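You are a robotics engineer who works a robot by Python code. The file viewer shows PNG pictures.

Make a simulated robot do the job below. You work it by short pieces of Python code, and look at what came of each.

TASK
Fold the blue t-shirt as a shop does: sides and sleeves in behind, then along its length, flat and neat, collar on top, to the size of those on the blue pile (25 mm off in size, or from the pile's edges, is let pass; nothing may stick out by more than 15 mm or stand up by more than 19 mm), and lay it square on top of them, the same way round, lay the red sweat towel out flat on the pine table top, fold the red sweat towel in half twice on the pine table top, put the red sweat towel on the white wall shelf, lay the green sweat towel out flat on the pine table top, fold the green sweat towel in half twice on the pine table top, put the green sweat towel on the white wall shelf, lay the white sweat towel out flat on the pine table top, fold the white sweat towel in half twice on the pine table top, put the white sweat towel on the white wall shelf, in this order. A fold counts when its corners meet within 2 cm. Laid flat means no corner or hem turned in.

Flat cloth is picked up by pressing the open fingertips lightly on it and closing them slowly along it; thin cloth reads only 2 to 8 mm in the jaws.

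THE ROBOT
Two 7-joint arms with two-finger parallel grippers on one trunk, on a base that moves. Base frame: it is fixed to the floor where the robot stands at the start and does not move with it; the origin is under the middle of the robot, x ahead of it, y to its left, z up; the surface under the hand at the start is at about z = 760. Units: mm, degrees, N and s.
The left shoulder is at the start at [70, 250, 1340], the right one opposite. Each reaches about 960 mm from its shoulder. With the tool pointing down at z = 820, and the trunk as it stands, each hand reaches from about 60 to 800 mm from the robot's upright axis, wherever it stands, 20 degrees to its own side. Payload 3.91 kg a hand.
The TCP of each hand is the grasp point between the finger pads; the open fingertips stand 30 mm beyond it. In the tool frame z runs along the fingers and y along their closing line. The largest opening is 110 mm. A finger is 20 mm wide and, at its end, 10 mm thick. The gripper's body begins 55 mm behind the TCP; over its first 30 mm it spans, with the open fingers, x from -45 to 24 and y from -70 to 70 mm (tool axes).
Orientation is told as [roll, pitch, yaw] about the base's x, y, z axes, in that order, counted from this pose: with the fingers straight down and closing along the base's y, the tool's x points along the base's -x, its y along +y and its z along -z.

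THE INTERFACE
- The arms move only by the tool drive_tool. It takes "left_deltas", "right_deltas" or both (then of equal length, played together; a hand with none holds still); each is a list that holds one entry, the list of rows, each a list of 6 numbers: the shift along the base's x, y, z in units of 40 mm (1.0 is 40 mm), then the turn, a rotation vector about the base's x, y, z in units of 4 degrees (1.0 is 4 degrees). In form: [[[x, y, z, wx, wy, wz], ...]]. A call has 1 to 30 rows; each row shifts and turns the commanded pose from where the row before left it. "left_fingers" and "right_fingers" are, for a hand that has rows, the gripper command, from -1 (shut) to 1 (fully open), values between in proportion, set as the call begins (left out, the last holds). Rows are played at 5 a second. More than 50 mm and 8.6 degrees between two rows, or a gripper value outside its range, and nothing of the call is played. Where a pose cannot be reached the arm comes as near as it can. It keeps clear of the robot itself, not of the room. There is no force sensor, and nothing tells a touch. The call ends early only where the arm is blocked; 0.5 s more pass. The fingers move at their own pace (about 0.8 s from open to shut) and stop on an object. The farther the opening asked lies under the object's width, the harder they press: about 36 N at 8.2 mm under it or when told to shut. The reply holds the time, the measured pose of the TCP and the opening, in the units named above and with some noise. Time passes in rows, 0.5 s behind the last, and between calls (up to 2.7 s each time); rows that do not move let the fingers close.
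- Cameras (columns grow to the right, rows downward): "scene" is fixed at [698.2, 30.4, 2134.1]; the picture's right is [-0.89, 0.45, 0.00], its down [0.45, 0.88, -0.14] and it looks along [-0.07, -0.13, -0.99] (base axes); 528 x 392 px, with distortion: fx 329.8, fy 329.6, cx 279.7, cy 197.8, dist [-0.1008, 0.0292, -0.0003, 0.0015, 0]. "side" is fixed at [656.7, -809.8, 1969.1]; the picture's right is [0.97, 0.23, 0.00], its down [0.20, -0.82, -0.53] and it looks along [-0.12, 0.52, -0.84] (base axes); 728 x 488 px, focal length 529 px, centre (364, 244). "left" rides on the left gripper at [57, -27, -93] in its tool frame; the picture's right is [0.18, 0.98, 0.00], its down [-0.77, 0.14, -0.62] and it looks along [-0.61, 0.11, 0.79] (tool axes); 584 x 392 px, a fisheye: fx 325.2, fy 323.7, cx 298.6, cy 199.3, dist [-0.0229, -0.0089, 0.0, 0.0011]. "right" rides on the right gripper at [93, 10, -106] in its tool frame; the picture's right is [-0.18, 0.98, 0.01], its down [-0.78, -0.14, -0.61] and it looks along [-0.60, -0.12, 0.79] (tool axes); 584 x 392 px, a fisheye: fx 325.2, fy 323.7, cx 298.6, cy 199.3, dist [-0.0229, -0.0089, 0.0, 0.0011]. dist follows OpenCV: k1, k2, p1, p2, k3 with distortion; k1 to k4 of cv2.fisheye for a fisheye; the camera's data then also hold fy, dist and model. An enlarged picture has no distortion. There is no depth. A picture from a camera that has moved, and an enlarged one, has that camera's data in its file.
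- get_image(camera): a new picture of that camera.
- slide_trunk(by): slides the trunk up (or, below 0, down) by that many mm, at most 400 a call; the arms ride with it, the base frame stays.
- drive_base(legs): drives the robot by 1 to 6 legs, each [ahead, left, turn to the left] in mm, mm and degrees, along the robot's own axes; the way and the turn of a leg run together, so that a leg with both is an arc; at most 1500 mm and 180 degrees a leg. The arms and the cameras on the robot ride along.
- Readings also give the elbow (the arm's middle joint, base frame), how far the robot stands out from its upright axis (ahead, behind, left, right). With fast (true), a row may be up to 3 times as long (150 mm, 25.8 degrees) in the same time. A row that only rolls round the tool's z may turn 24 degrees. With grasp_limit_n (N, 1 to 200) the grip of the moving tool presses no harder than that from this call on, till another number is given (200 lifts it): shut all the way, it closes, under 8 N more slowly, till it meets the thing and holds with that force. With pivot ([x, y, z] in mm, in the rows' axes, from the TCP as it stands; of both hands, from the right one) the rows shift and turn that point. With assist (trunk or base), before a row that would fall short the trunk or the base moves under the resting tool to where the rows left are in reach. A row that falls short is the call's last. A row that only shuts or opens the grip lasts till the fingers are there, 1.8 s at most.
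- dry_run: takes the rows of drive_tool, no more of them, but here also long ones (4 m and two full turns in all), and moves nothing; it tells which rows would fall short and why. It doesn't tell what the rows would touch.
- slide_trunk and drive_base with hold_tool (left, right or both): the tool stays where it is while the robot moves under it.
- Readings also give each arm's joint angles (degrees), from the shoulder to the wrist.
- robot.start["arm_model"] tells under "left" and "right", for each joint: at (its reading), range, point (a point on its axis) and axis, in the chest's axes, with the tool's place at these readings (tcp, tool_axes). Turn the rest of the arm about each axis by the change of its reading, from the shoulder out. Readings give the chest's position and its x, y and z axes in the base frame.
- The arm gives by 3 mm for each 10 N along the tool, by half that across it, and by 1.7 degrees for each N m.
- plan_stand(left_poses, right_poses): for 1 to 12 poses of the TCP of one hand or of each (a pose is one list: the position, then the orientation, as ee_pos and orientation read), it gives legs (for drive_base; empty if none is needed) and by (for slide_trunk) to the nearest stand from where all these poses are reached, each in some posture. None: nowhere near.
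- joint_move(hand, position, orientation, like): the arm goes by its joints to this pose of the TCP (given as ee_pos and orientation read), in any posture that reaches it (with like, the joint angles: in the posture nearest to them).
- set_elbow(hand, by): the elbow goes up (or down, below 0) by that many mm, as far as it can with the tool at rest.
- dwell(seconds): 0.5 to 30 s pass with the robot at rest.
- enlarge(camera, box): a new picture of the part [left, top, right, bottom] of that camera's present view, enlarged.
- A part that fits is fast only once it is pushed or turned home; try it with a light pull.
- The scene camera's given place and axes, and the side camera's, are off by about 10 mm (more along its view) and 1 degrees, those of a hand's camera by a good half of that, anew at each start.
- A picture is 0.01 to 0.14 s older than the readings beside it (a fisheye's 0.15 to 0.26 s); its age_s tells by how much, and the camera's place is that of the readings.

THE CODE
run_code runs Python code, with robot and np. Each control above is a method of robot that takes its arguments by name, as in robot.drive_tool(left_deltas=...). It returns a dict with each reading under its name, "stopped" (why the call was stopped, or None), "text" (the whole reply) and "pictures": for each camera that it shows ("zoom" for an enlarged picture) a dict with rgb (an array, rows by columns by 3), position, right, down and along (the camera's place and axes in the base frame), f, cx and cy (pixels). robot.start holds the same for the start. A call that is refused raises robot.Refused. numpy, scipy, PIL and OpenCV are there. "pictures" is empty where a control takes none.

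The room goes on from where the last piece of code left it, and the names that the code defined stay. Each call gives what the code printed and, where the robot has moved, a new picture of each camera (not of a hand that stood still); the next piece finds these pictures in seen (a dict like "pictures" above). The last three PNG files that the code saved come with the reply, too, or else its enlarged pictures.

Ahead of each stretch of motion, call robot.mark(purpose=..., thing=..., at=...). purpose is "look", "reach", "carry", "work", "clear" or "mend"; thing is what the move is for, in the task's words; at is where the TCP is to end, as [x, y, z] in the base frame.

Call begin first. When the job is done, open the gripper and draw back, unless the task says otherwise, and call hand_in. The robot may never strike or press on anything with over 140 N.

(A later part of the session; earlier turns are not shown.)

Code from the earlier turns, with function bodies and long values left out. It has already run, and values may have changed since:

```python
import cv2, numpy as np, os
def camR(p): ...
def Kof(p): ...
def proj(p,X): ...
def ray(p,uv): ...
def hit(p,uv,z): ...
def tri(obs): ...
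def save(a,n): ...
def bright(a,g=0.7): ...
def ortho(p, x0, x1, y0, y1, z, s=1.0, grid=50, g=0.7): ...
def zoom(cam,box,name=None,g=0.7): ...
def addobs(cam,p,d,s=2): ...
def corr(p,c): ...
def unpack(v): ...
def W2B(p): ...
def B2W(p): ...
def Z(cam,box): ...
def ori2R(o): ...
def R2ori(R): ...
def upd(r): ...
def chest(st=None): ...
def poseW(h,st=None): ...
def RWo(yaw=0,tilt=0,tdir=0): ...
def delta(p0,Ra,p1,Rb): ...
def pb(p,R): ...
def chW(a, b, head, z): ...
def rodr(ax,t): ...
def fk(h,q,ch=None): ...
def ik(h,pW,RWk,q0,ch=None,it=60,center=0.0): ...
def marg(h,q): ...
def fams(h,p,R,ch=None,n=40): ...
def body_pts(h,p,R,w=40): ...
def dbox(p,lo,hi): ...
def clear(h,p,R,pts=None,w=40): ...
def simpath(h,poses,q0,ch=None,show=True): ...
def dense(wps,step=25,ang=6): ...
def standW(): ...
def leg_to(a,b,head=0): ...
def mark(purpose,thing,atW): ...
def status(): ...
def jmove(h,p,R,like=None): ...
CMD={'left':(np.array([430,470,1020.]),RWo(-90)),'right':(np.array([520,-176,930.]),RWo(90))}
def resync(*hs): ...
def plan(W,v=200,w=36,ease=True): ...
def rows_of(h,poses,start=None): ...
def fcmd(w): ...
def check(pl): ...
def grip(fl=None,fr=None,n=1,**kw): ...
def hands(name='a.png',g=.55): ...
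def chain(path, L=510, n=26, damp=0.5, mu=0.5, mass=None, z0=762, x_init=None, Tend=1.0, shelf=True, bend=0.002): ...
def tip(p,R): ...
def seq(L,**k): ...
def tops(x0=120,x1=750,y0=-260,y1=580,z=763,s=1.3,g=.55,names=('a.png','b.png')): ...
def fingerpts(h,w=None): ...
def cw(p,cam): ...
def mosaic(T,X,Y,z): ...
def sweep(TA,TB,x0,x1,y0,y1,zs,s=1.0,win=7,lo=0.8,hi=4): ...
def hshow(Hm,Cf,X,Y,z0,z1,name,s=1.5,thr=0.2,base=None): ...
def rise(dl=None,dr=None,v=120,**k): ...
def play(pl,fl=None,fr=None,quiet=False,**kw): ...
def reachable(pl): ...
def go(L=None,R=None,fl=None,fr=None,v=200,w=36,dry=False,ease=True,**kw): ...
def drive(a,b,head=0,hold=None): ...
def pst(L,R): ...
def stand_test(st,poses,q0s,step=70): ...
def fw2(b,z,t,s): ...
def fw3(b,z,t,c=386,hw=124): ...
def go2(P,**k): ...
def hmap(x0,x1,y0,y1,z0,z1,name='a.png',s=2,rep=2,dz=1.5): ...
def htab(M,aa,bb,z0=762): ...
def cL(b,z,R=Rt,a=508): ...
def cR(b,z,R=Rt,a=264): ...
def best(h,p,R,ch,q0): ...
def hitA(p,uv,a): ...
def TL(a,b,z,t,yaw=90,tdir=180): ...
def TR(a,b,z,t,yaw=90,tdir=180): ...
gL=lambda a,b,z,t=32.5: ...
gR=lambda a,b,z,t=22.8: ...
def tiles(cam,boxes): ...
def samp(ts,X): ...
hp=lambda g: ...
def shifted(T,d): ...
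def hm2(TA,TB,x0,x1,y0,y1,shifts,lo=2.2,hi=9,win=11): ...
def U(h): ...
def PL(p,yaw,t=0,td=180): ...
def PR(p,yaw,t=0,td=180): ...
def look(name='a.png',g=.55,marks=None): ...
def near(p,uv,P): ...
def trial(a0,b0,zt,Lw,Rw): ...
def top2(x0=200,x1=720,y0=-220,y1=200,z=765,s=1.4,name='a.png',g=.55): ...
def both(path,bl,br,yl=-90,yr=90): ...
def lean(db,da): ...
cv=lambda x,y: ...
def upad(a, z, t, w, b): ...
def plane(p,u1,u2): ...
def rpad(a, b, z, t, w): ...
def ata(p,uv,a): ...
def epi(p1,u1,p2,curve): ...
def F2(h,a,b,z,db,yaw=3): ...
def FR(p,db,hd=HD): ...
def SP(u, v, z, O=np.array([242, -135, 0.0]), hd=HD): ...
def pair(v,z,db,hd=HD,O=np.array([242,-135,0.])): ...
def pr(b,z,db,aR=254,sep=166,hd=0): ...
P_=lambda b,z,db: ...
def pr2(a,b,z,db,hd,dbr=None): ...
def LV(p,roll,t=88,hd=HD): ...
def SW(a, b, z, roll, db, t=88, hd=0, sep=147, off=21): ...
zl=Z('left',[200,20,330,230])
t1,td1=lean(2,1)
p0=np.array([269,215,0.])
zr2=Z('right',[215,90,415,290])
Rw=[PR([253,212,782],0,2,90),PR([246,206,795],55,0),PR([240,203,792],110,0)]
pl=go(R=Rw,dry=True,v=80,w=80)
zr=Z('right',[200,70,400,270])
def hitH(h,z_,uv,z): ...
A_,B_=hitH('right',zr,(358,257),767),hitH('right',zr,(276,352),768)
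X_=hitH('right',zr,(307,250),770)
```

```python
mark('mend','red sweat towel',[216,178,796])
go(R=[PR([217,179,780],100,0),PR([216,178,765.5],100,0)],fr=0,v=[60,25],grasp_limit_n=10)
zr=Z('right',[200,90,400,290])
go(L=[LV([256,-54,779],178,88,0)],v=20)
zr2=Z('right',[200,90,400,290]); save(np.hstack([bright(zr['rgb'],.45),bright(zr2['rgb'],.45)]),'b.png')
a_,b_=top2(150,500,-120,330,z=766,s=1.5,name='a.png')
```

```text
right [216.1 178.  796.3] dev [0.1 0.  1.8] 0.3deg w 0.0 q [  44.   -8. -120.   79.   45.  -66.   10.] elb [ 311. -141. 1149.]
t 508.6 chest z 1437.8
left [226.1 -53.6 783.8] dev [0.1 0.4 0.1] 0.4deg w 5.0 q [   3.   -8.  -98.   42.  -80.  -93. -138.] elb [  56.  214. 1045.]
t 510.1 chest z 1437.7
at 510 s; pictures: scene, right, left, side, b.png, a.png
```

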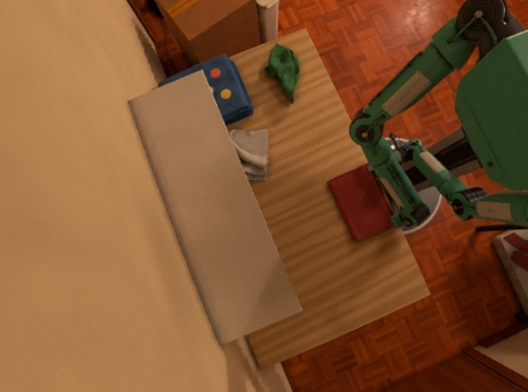

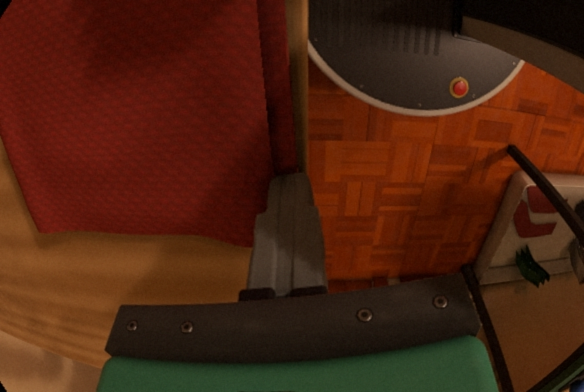

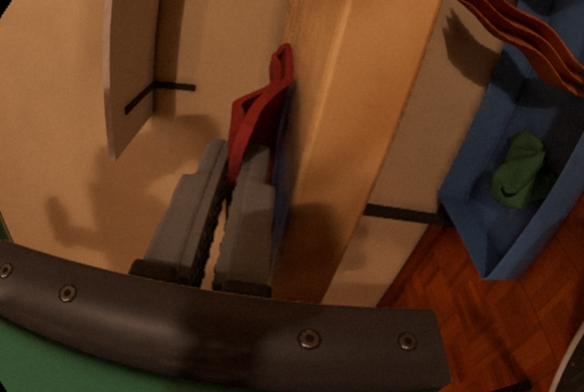

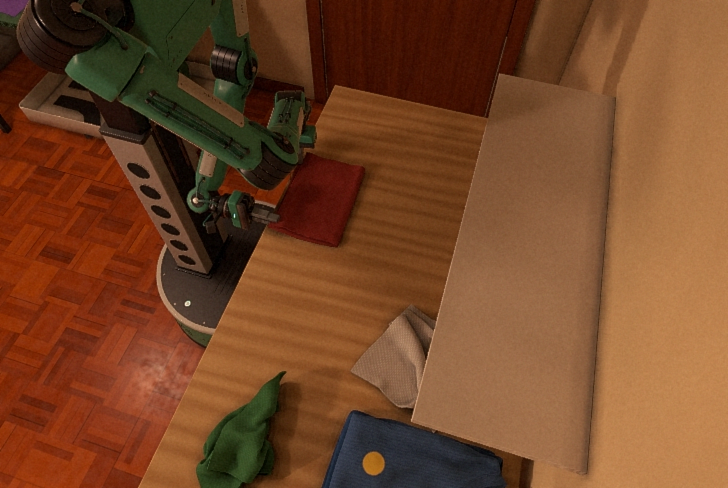

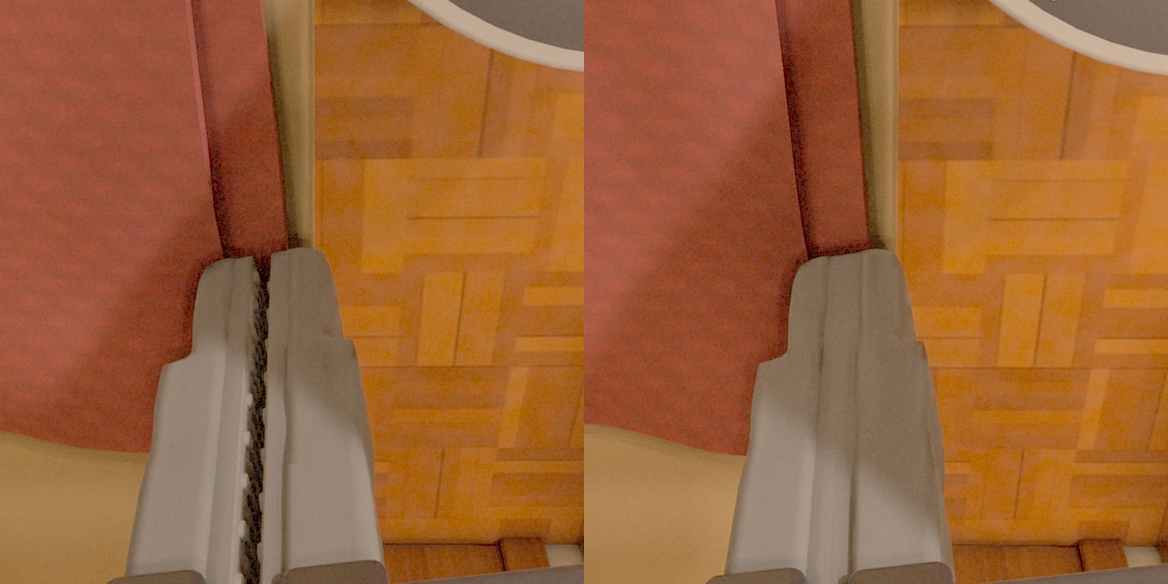

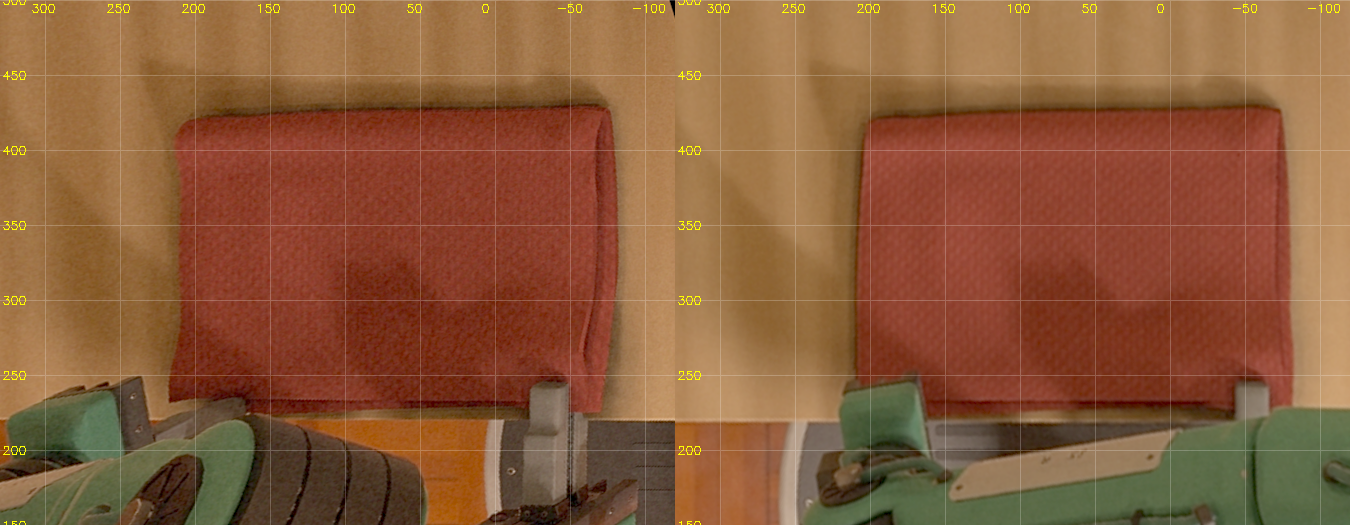

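```python
go(R=[PR([215,178,773],100,0),PR([210,178,773],100,0),PR([210,178,765.5],100,0)],v=25)
zr=Z('right',[200,90,400,290])
go(L=[LV([256,-64,779],180,88,0)],v=15)
zr2=Z('right',[200,90,400,290]); save(np.hstack([bright(zr['rgb'],.45),bright(zr2['rgb'],.45)]),'b.png')
a_,b_=top2(150,500,-120,330,z=766,s=1.5,name='a.png')
```

```text
right [209.9 177.5 795.5] dev [-0.1 -0.5  1. ] 0.3deg w 0.0 q [  44.   -8. -121.   79.   45.  -66.   10.] elb [ 308. -141. 1147.]
t 511.8 chest z 1437.7
left [225.7 -58.9 783.9] dev [-0.3  5.1  0.2] 1.1deg w 5.0 q [   3.   -8.  -99.   42.  -80.  -92. -138.] elb [  56.  211. 1045.]
t 512.8 chest z 1437.7
at 513 s; pictures: scene, right, left, side, b.png, a.png
```

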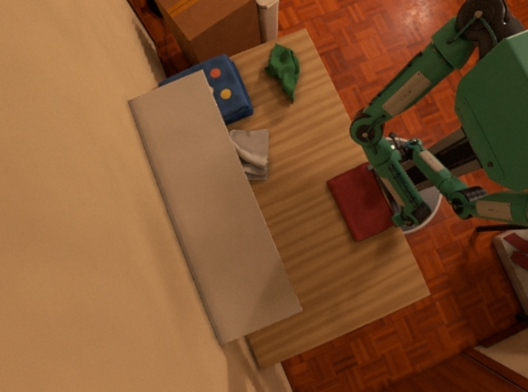

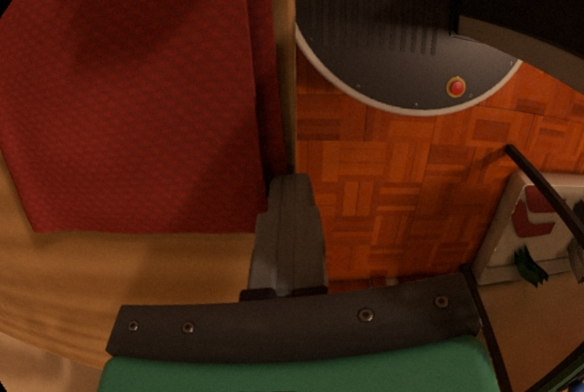

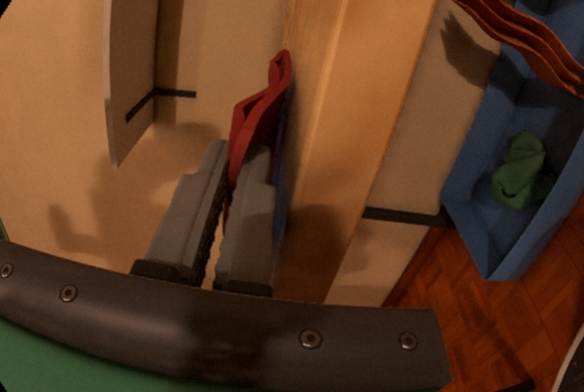

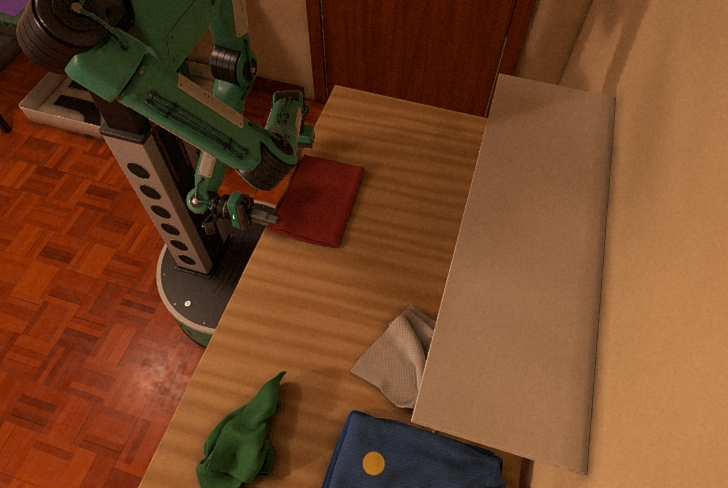

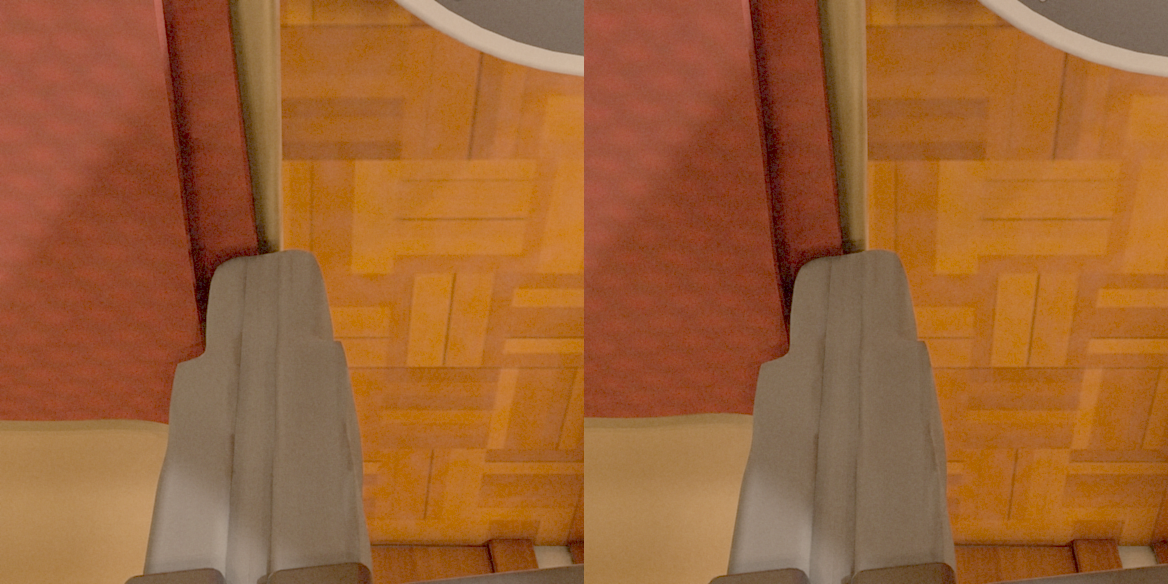

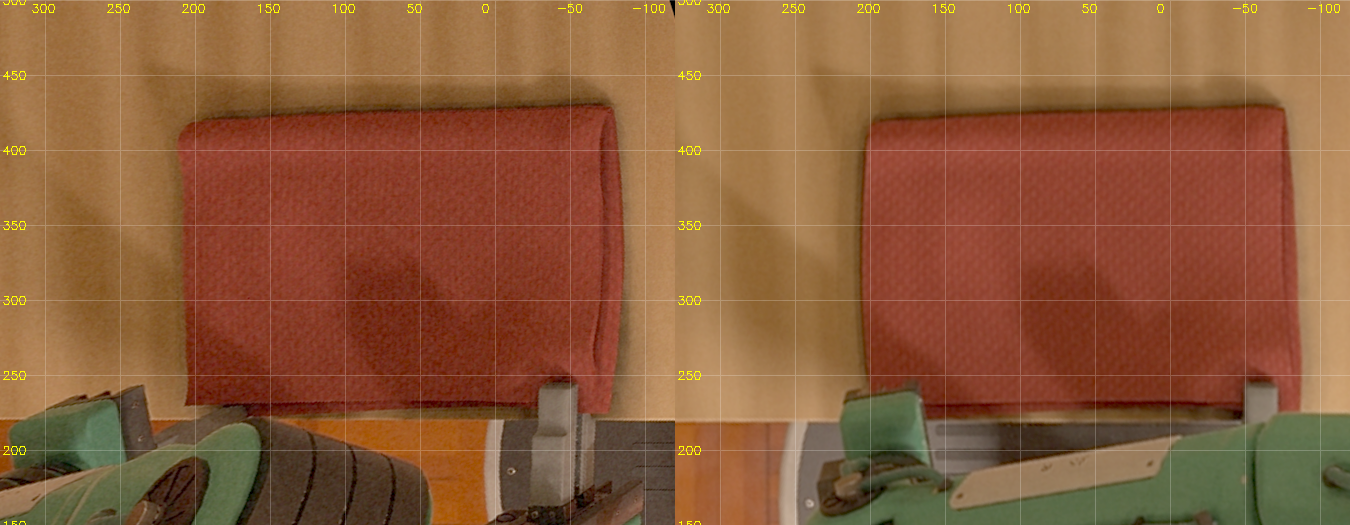

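```python
resync('left')
mark('reach','red sweat towel',[405,-72,825])
go(R=[PR([212,180,785],100,0),PR([240,186,815],80,0)],fr=38,v=90)
zr=Z('right',[230,70,410,250]); save(bright(zr['rgb'],.45),'b.png')
zs=Z('side',[285,140,335,185]); save(bright(zs['rgb'],.55),'c.png')
```

```text
right [240.4 185.2 844.6] dev [ 0.4 -0.8  0.6] 0.3deg w 38.0 q [  46.   -5. -113.   84.   45.  -73.   26.] elb [ 321. -156. 1156.]
t 514.2 chest z 1437.7
at 514 s; pictures: scene, right, side, b.png, c.png
```

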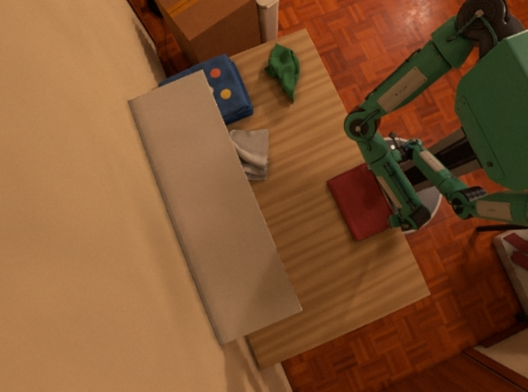

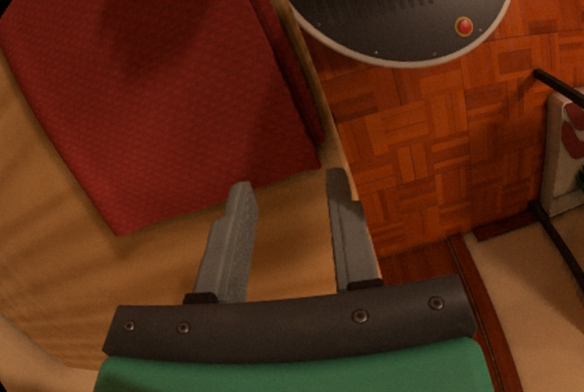

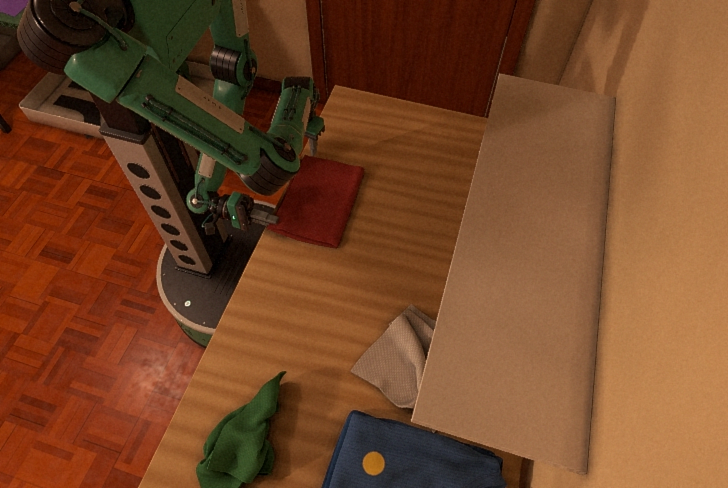

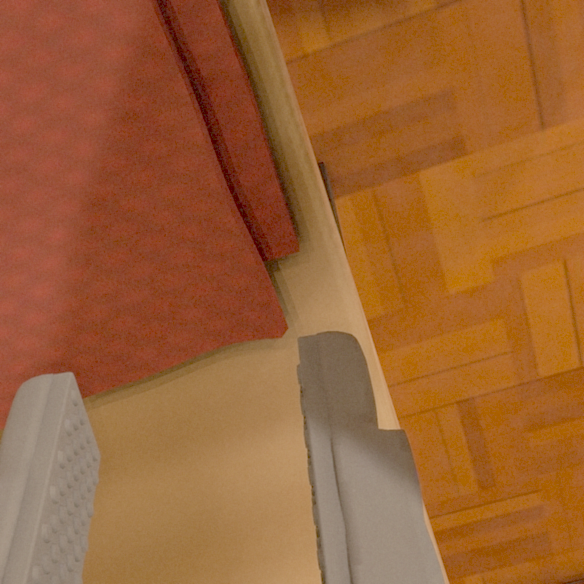

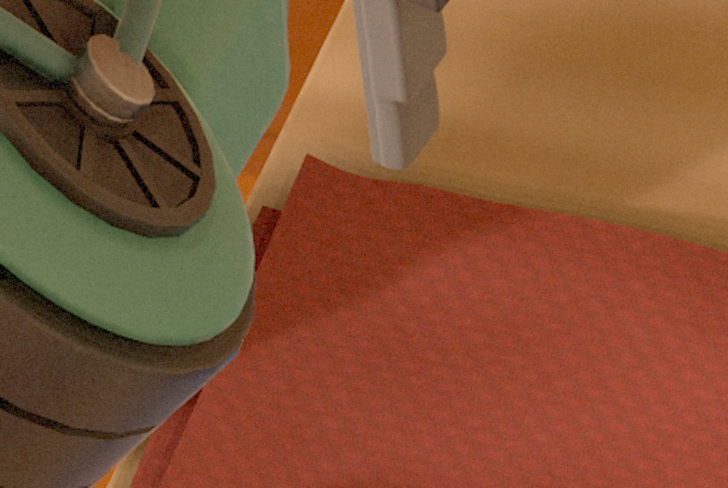

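```python
A_,e1=tri([(zr,(298,250)),(zs,(263,207))]); B_,e2=tri([(zr,(285,336)),(zs,(307,155))]); print(A_,e1,B_,e2,B_-A_)
print(hit(zs,(263,207),764.5),hit(zs,(307,155),769),hit(zs,(307,155),772)); print(hitH('right',zr,(298,250),767),hitH('right',zr,(285,336),772))
zc=Z('scene',[372,215,402,245]); save(bright(zc['rgb'],.55),'c.png')
```

```text
[221.2 196.1 754.2] [array([ 0.7, -6. ]), array([ 3. , -3.8])] [229.8 210.5 763.8] [array([-0.3, -7.8]), array([ 3.1, -5.8])] [ 8.6 14.3  9.6]
[225.  186.4 764.5] [231.8 204.  769. ] [233.  201.6 772. ]
[217.8 187.7 767. ] [226.5 204.2 772. ]
at 514 s; pictures: c.png
```

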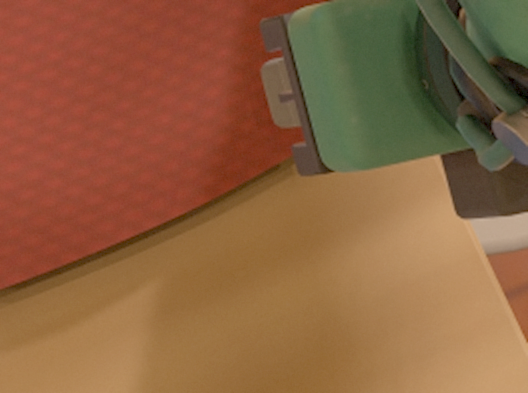

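```python
mark('mend','red sweat towel',[209,187,795])
p,R_=CMD['left']
go(R=[PR([214,179,785],98,0),PR([210,177,773],100,0),PR([210,177,764.5],100,0)],fr=0,v=[100,50,25],grasp_limit_n=12)
grip(0,None,n=2,grasp_limit_n=1.5)
go(R=[PR([209.5,188,764.5],100,0)],v=14)
grip(0,None,n=1,grasp_limit_n=30)
go(R=[PR([212,189,785],100,0),PR([240,186,815],80,0)],fr=38,v=90)
zr=Z('right',[230,70,410,250]); save(bright(zr['rgb'],.45),'b.png')
zs=Z('side',[285,140,335,185]); save(bright(zs['rgb'],.55),'c.png')
a_,b_=top2(150,500,-120,330,z=766,s=1.5,name='a.png')
```

```text
right [211.  177.1 796.6] dev [1.  0.1 3.1] 0.5deg w 11.9 q [  44.   -8. -121.   79.   45.  -66.   10.] elb [ 310. -141. 1149.]
t 516.1 chest z 1438.0
left [225.5 -60.  783.8] dev [-0.1 -1.1 -0.1] 0.3deg w 6.8 q [   3.   -8.  -98.   42.  -80.  -92. -139.] elb [  56.  209. 1046.]
t 517.1 chest z 1437.9
right [209.9 185.6 796.7] dev [ 0.4 -2.4  3.2] 0.3deg w 0.0 q [  44.   -9. -120.   78.   45.  -67.   10.] elb [ 306. -132. 1148.]
t 518.6 chest z 1438.0
left [225.6 -58.9 783.3] dev [-0.1 -0.  -0.6] 0.4deg w 4.8 q [   3.   -8.  -98.   41.  -80.  -92. -138.] elb [  55.  209. 1046.]
t 519.4 chest z 1438.0
right [240.4 185.3 844.5] dev [ 0.4 -0.7  0.5] 0.4deg w 38.0 q [  46.   -5. -113.   84.   46.  -73.   26.] elb [ 321. -156. 1156.]
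t 520.8 chest z 1438.3
at 521 s; pictures: scene, side, b.png, c.png, a.png
```

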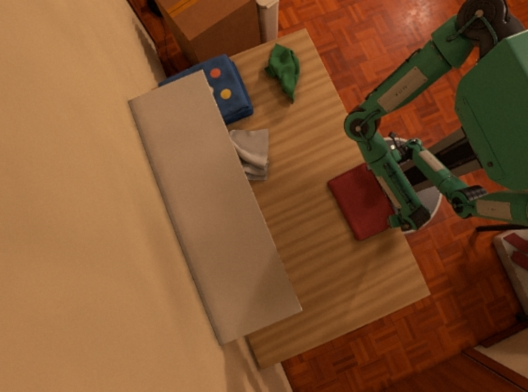

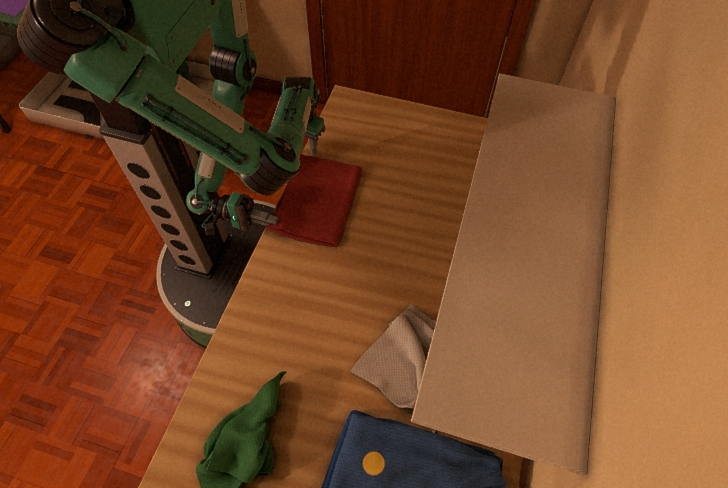

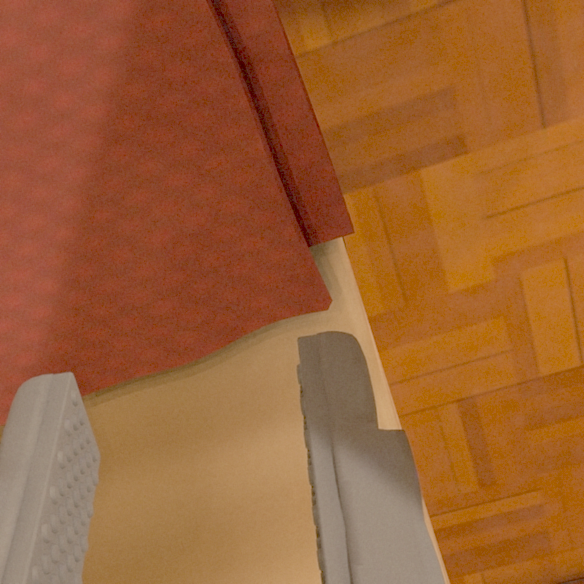

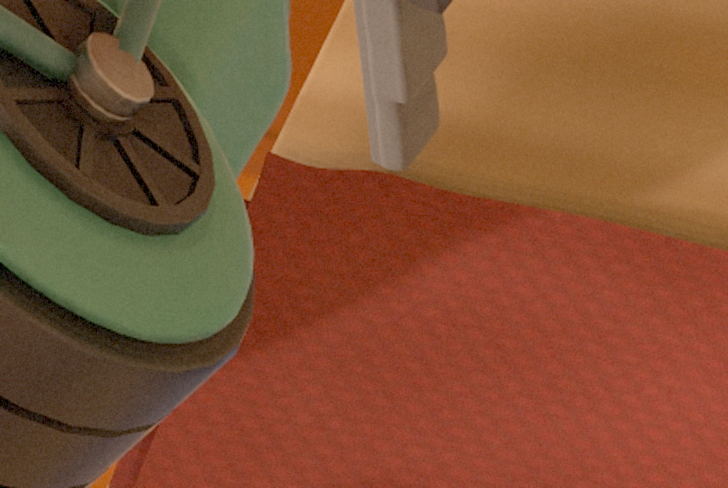

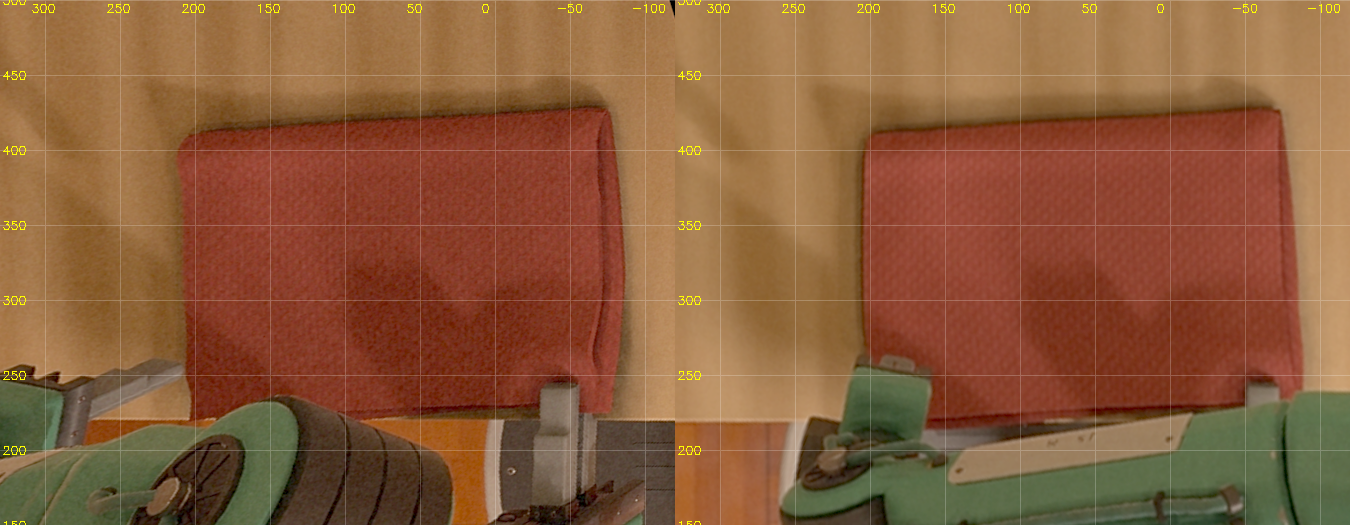

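```python
A_,B_=hitH('right',zr,(353,233),767),hitH('right',zr,(331,308),772); print(A_,B_,B_-A_,hitH('right',zr,(331,308),775)-A_)
print(hit(zs,(271,153),769),hit(zs,(271,153),772),tri([(zr,(331,308)),(zs,(271,153))]))
```

```text
[205.1 188.  767. ] [214.3 200.9 772. ] [ 9.2 12.8  5. ] [ 8.9 11.1  8. ]
[222.  201.8 769. ] [223.3 199.4 772. ] (array([217.8, 211.4, 758.3]), [array([ 0.1, -3.5]), array([ 1.6, -2.5])])
at 521 s; pictures: none, as the robot has not moved
```

```python
mark('reach','red sweat towel',[407,-70,793])
t1,td1=lean(-6,4)
Rw=[PR([340,110,850],50,2,0),PR([400,-20,835],15,5,-40),PR([406,-67,797],2,t1,td1)]
pl=go(R=Rw,dry=True,v=200,w=45); reachable(pl); play(pl)
zr=Z('right',[190,50,420,280]); save(bright(zr['rgb'],.45),'b.png')
```

```text
right err 0 margin 21 clear shelf/wall/table [253.7 515.7  80.9] q end [ 39.   30.  -85.9  87.9  51.7 -64.7  60.7] elbow [ 267.6 -392.2 1163.8]
rows 11 dry: every row is in reach
right [408.  -69.1 826.2] dev [-0.   1.   0.4] 0.4deg w 38.0 q [ 41.  30. -89.  89.  52. -64.  63.] elb [ 279. -395. 1170.]
t 524.1 chest z 1436.9
at 524 s; pictures: scene, right, side, b.png
```

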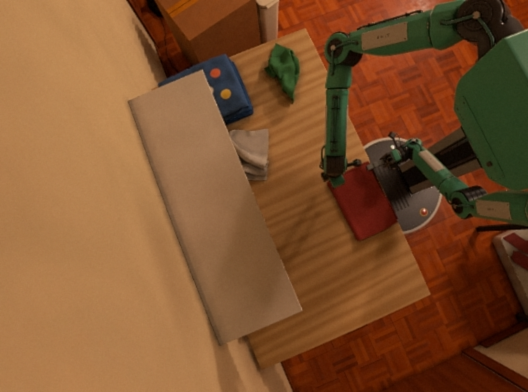

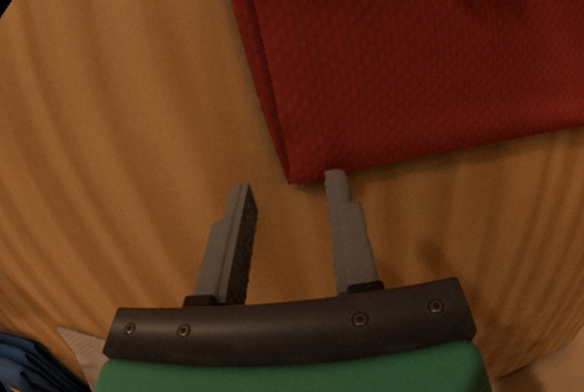

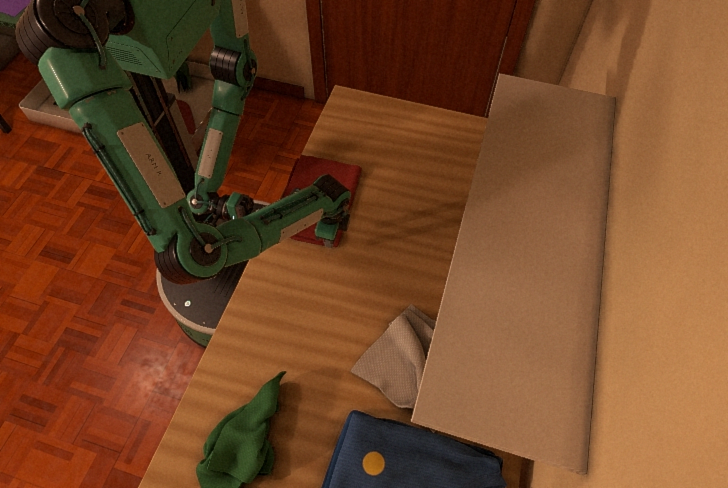

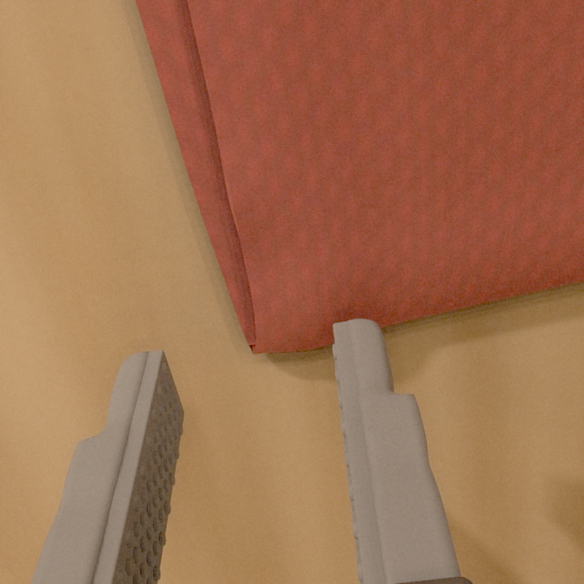

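```python
C_=hitH('right',zr,(252,351),768); print(C_)
pf=np.array([C_[0]-18,C_[1]+5,0])
go(R=[PR(pf+[0,0,778],2,t1,td1),PR(pf+[0,0,763],2,t1,td1)],v=[70,35])
grip(None,0,n=4,grasp_limit_n=30)
zr=Z('right',[215,90,415,290]); save(bright(zr['rgb'],.45),'b.png')
a_,b_=top2(150,500,-120,330,z=766,s=1.5,name='a.png')
print(CMD['left'][0]+CMD['left'][1][:,2]*30,pf)
```

```text
[415.8 -66.7 768. ]
right [399.5 -64.1 793.9] dev [-0.4  0.8  2.1] 0.4deg w 38.0 q [ 40.  28. -91.  84.  51. -60.  62.] elb [ 274. -380. 1158.]
t 525.4 chest z 1438.1
right [401.3 -63.5 797.8] dev [1.4 1.4 6. ] 0.5deg w 6.5 q [ 40.  28. -90.  84.  52. -60.  62.] elb [ 275. -382. 1159.]
t 527.1 chest z 1438.2
[255.7 -59.  782.8] [397.8 -61.7   0. ]
at 527 s; pictures: scene, right, side, b.png, a.png
```

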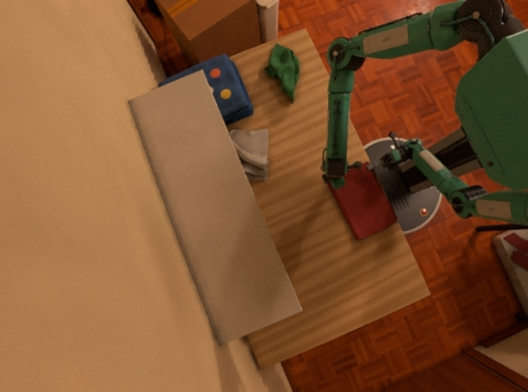

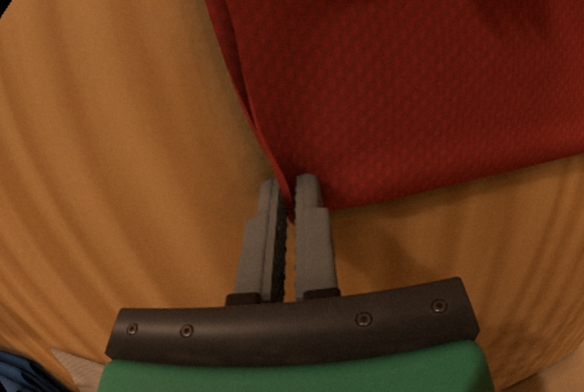

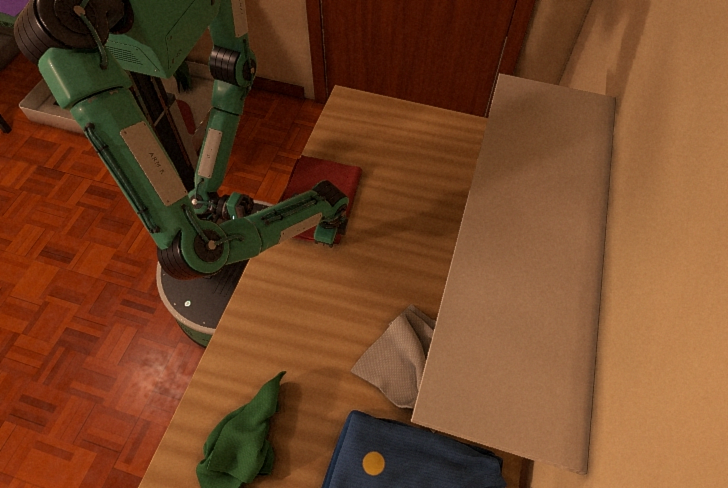

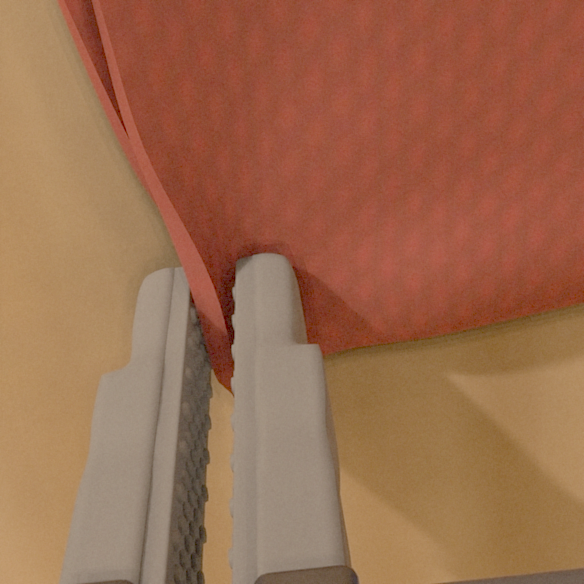

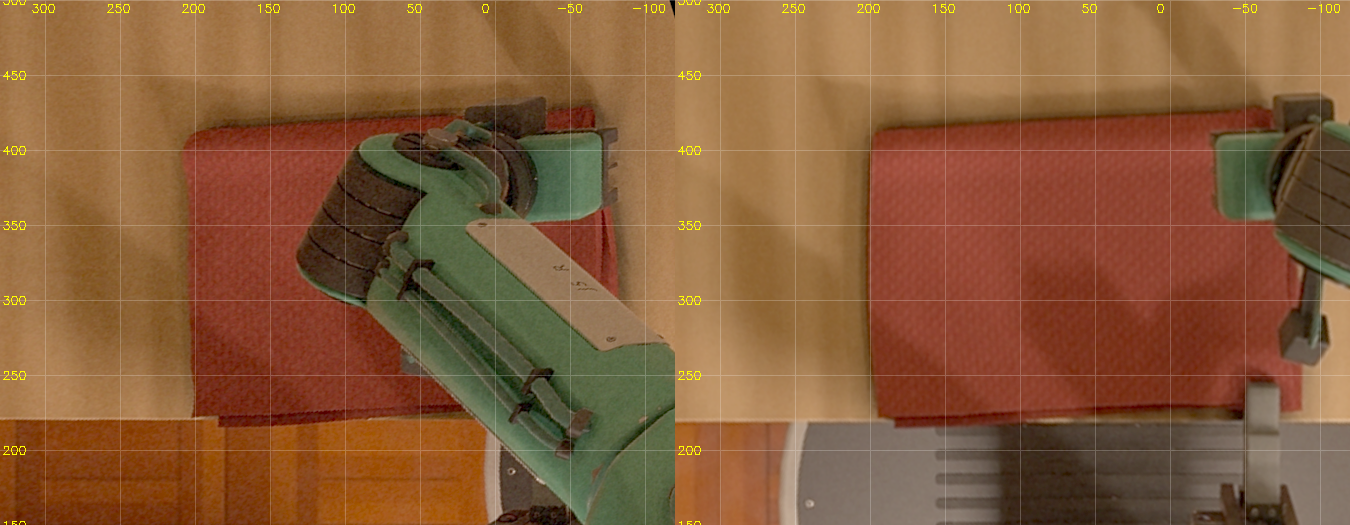

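```python
mark('work','red sweat towel',[211,163,793])
arc=[SW(255,-50,800,162,-4,88,0,143,6),SW(252,-12,845,128,0,88,0,143,10),SW(248,48,874,90,5,88,1,144,14),SW(245,102,848,55,10,88,1,144,18),SW(242,138,815,24,15,88,2,144,21),SW(241,156,796,6,18,88,2,144,22)]
pl=go(L=[x[0] for x in arc],R=[x[1] for x in arc],dry=True,v=130,w=42); reachable(pl); play(pl)
a_,b_=top2(150,500,-20,300,z=768,s=2,name='a.png')
zl=Z('left',[150,0,370,220]); zr=Z('right',[190,50,420,280]); save(np.hstack([bright(zl['rgb'],.45),bright(zr['rgb'],.45)]),'b.png')
```

```text
left err 0 margin 16 clear shelf/wall/table [515.4 735.4  15.8] q end [ -13.8   19.8  -68.7   72.  -105.   -78.7   35.4] elbow [ -45.9  406.1 1064.9]
right err 0 margin 5 clear shelf/wall/table [257.6 523.7  57.7] q end [ 41.9 -18.  -94.9  44.8  46.1 -86.   72.2] elbow [ 288.5  -68.1 1159.5]
rows 22 dry: right hand would fall short: row 22 (row 22: the arm would meet the robot's body; short by 8.0 mm and 1.0 degrees; the last pose is in reach with the trunk moved by -50.0 mm; with assist the robot looks for a place from which the rows are in reach)
right hand would fall short: row 22 (row 22: the arm would meet the robot's body; short by 8.0 mm and 1.0 degrees; the last pose is in reach with the trunk moved by -50.0 mm; with assist the robot looks for a place from which the rows are in reach)
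Traceback (most recent call last):
  File "code275", line 3, in <module>
    pl=go(L=[x[0] for x in arc],R=[x[1] for x in arc],dry=True,v=130,w=42); reachable(pl); play(pl)
                                                                            ~~~~~~~~~^^^^
  File "code57", line 14, in reachable
    if 'every row' not in t: print(t); raise RuntimeError('not in reach')
                                       ^^^^^^^^^^^^^^^^^^^^^^^^^^^^^^^^^^
RuntimeError: not in reach
at 527 s; pictures: scene, side
```

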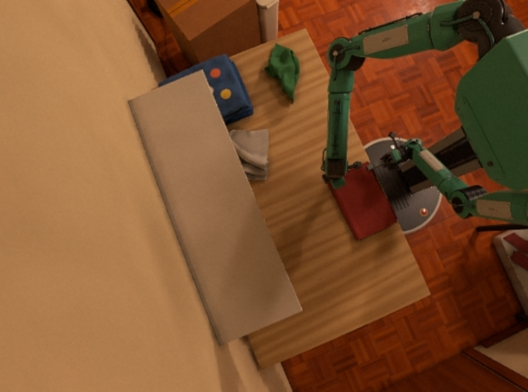

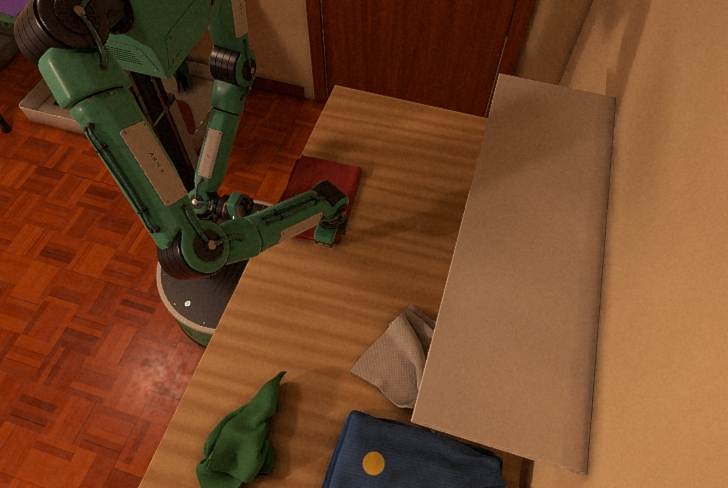

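```python
arc=[SW(255,-50,800,162,-4,88,0,143,6),SW(252,-12,845,128,0,88,0,143,10),SW(248,48,874,90,3,88,1,144,14),SW(245,102,848,55,6,88,1,144,18),SW(242,138,815,24,8,88,2,144,20),SW(241,156,796,6,8,88,2,144,20)]
pl=go(L=[x[0] for x in arc],R=[x[1] for x in arc],dry=True,v=130,w=42); reachable(pl); play(pl)
a_,b_=top2(150,500,-20,300,z=768,s=2,name='a.png')
zl=Z('left',[150,0,370,220]); zr=Z('right',[190,50,420,280]); save(np.hstack([bright(zl['rgb'],.45),bright(zr['rgb'],.45)]),'b.png')
```

```text
left err 0 margin 16 clear shelf/wall/table [515.4 735.4  15.8] q end [ -13.8   19.8  -68.7   72.  -105.   -78.7   35.4] elbow [ -45.9  406.1 1064.9]
right err 0 margin 13 clear shelf/wall/table [257.6 523.7  57.7] q end [ 42.3 -10.4 -93.7  56.1  48.  -79.4  73.7] elbow [ 301.7 -118.9 1150.3]
rows 22 dry: every row is in reach
left [210.7 154.4 800.9] dev [-0.4 -0.5  0.2] 0.5deg w 4.7 q [  1.  22. -95.  73. -85. -94.  33.] elb [  45.  420. 1059.]
right [385.8 185.2 827. ] dev [-0.3  0.1  0.3] 0.2deg w 4.3 q [ 43. -10. -95.  58.  48. -80.  75.] elb [ 307. -123. 1150.]
t 532.7 chest z 1437.5
at 533 s; pictures: scene, right, left, side, a.png, b.png
```

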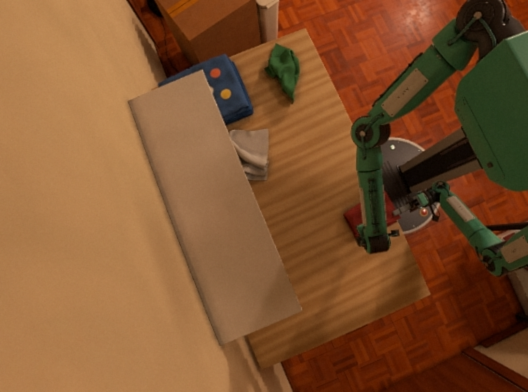

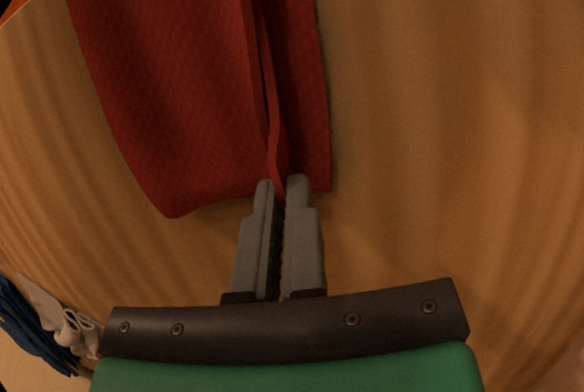

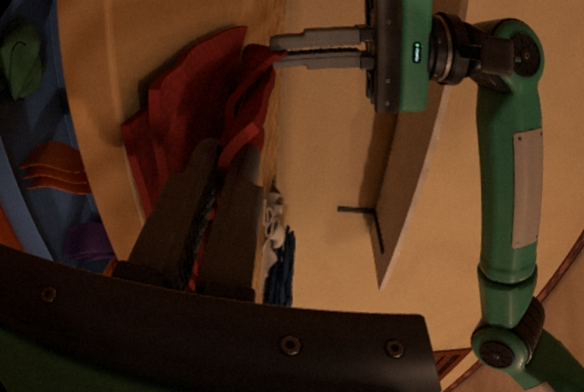

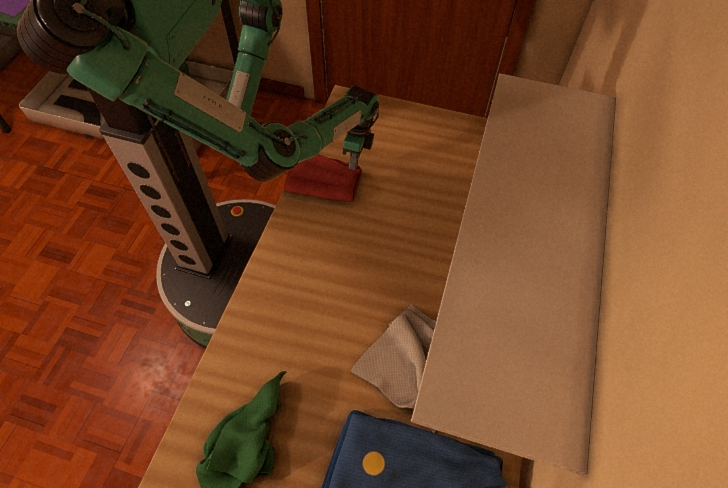

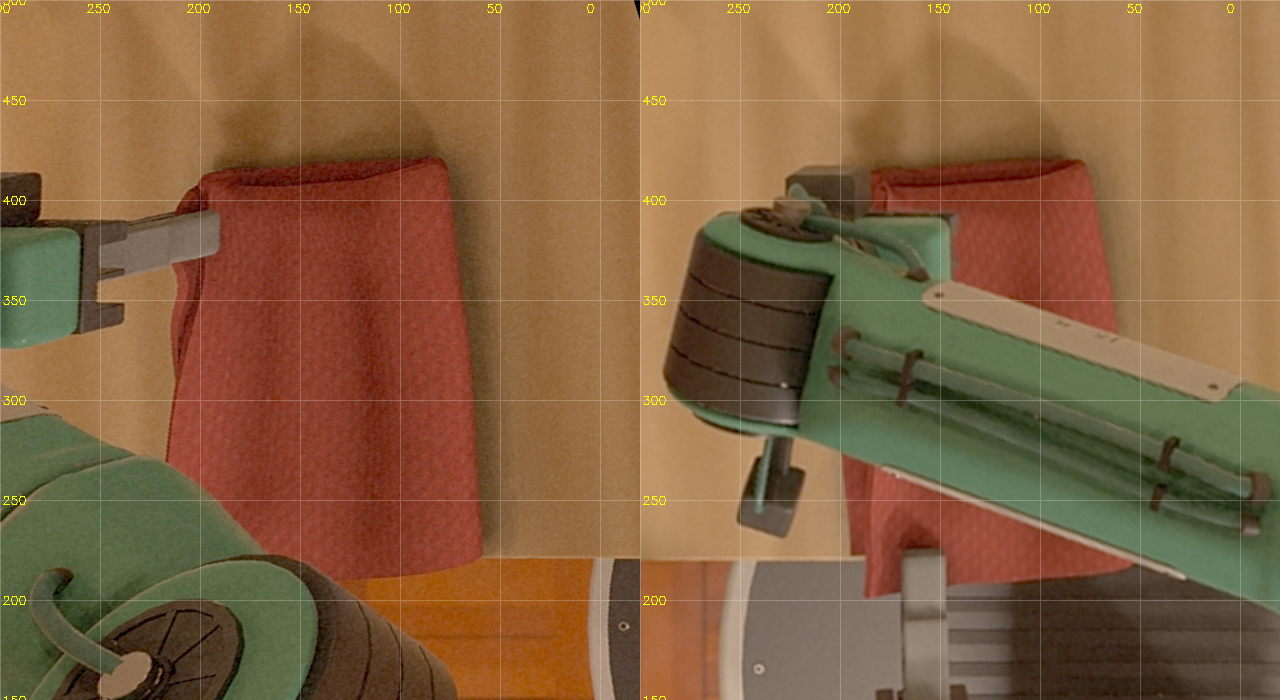

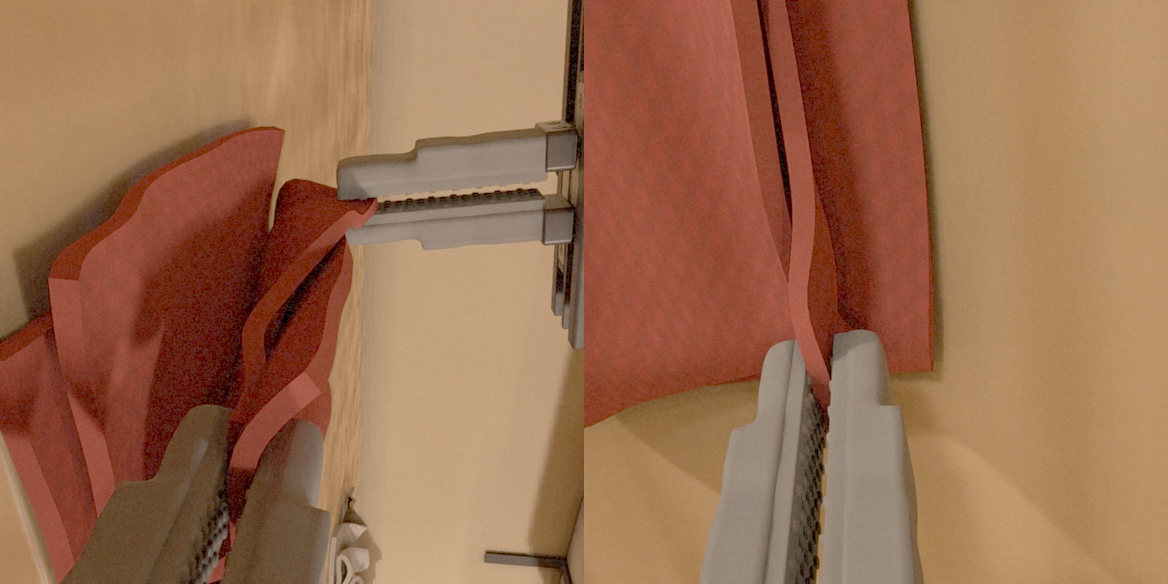

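```python
C_=hitH('right',zr,(348,371),772); print(C_)
t1,td1=lean(8,4)
pf=np.array([C_[0]-17,C_[1]-11,0])
go(L=[LV([241,162,786],0,88,2)],R=[PR(pf+[0,0,789],2,t1,td1)],v=40)
mark('clear','red sweat towel',[160,160,795])
go(L=[LV([241,162,789],0,88,2),LV([241,162,792],0,88,2)],R=[PR(pf+[0,0,790],2,t1,td1),PR(pf+[0,3,795],2,t1,td1)],fl=18,fr=26,v=15)
go(L=[LV([215,161,792],0,88,2),LV([185,160,785],0,88,2)],R=[PR(pf+[0,4,822],2,t1,td1),PR(pf+[-25,-40,850],2,4,0)],v=70)
r=upd(robot.dwell(seconds=0.8))
a_,b_=top2(150,500,-20,300,z=770,s=2,name='a.png')
zl=Z('left',[150,0,370,220]); Rp=cw(robot.get_image(camera='right')['pictures']['right'],'right'); save(bright(zl['rgb'],.45),'b.png'); save(bright(Rp['rgb'],.5),'c.png')
```

```text
[400.8 201.4 772. ]
left [210.5 159.8 789.9] dev [-0.5 -1.1 -0.8] 0.4deg w 4.7 q [  1.  22. -95.  70. -85. -94.  42.] elb [  44.  416. 1058.]
right [385.3 194.3 819.1] dev [-0.6 -0.2  1.5] 0.4deg w 4.5 q [ 42. -12. -95.  54.  48. -78.  74.] elb [ 301. -108. 1150.]
t 533.5 chest z 1437.5
left [211.  160.2 796. ] dev [-0.  -0.8 -0.7] 0.4deg w 17.7 q [  1.  22. -95.  72. -85. -94.  41.] elb [  43.  421. 1060.]
right [386.5 197.6 823.4] dev [ 0.6  0.1 -0.2] 0.3deg w 25.5 q [ 42. -12. -94.  54.  49. -79.  74.] elb [ 302. -106. 1151.]
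t 534.8 chest z 1437.4
left [154.9 158.  789.8] dev [-0.1 -1.   0.1] 0.4deg w 17.7 q [ -4.  21. -96.  68. -88. -98.  42.] elb [  14.  411. 1058.]
right [361.1 150.  879.2] dev [ 0.2 -0.3  0.3] 0.3deg w 25.5 q [ 44.   2. -92.  81.  48. -81.  81.] elb [ 317. -209. 1147.]
t 536.8 chest z 1437.5
at 538 s; pictures: scene, right, left, side, a.png, b.png, c.png
```

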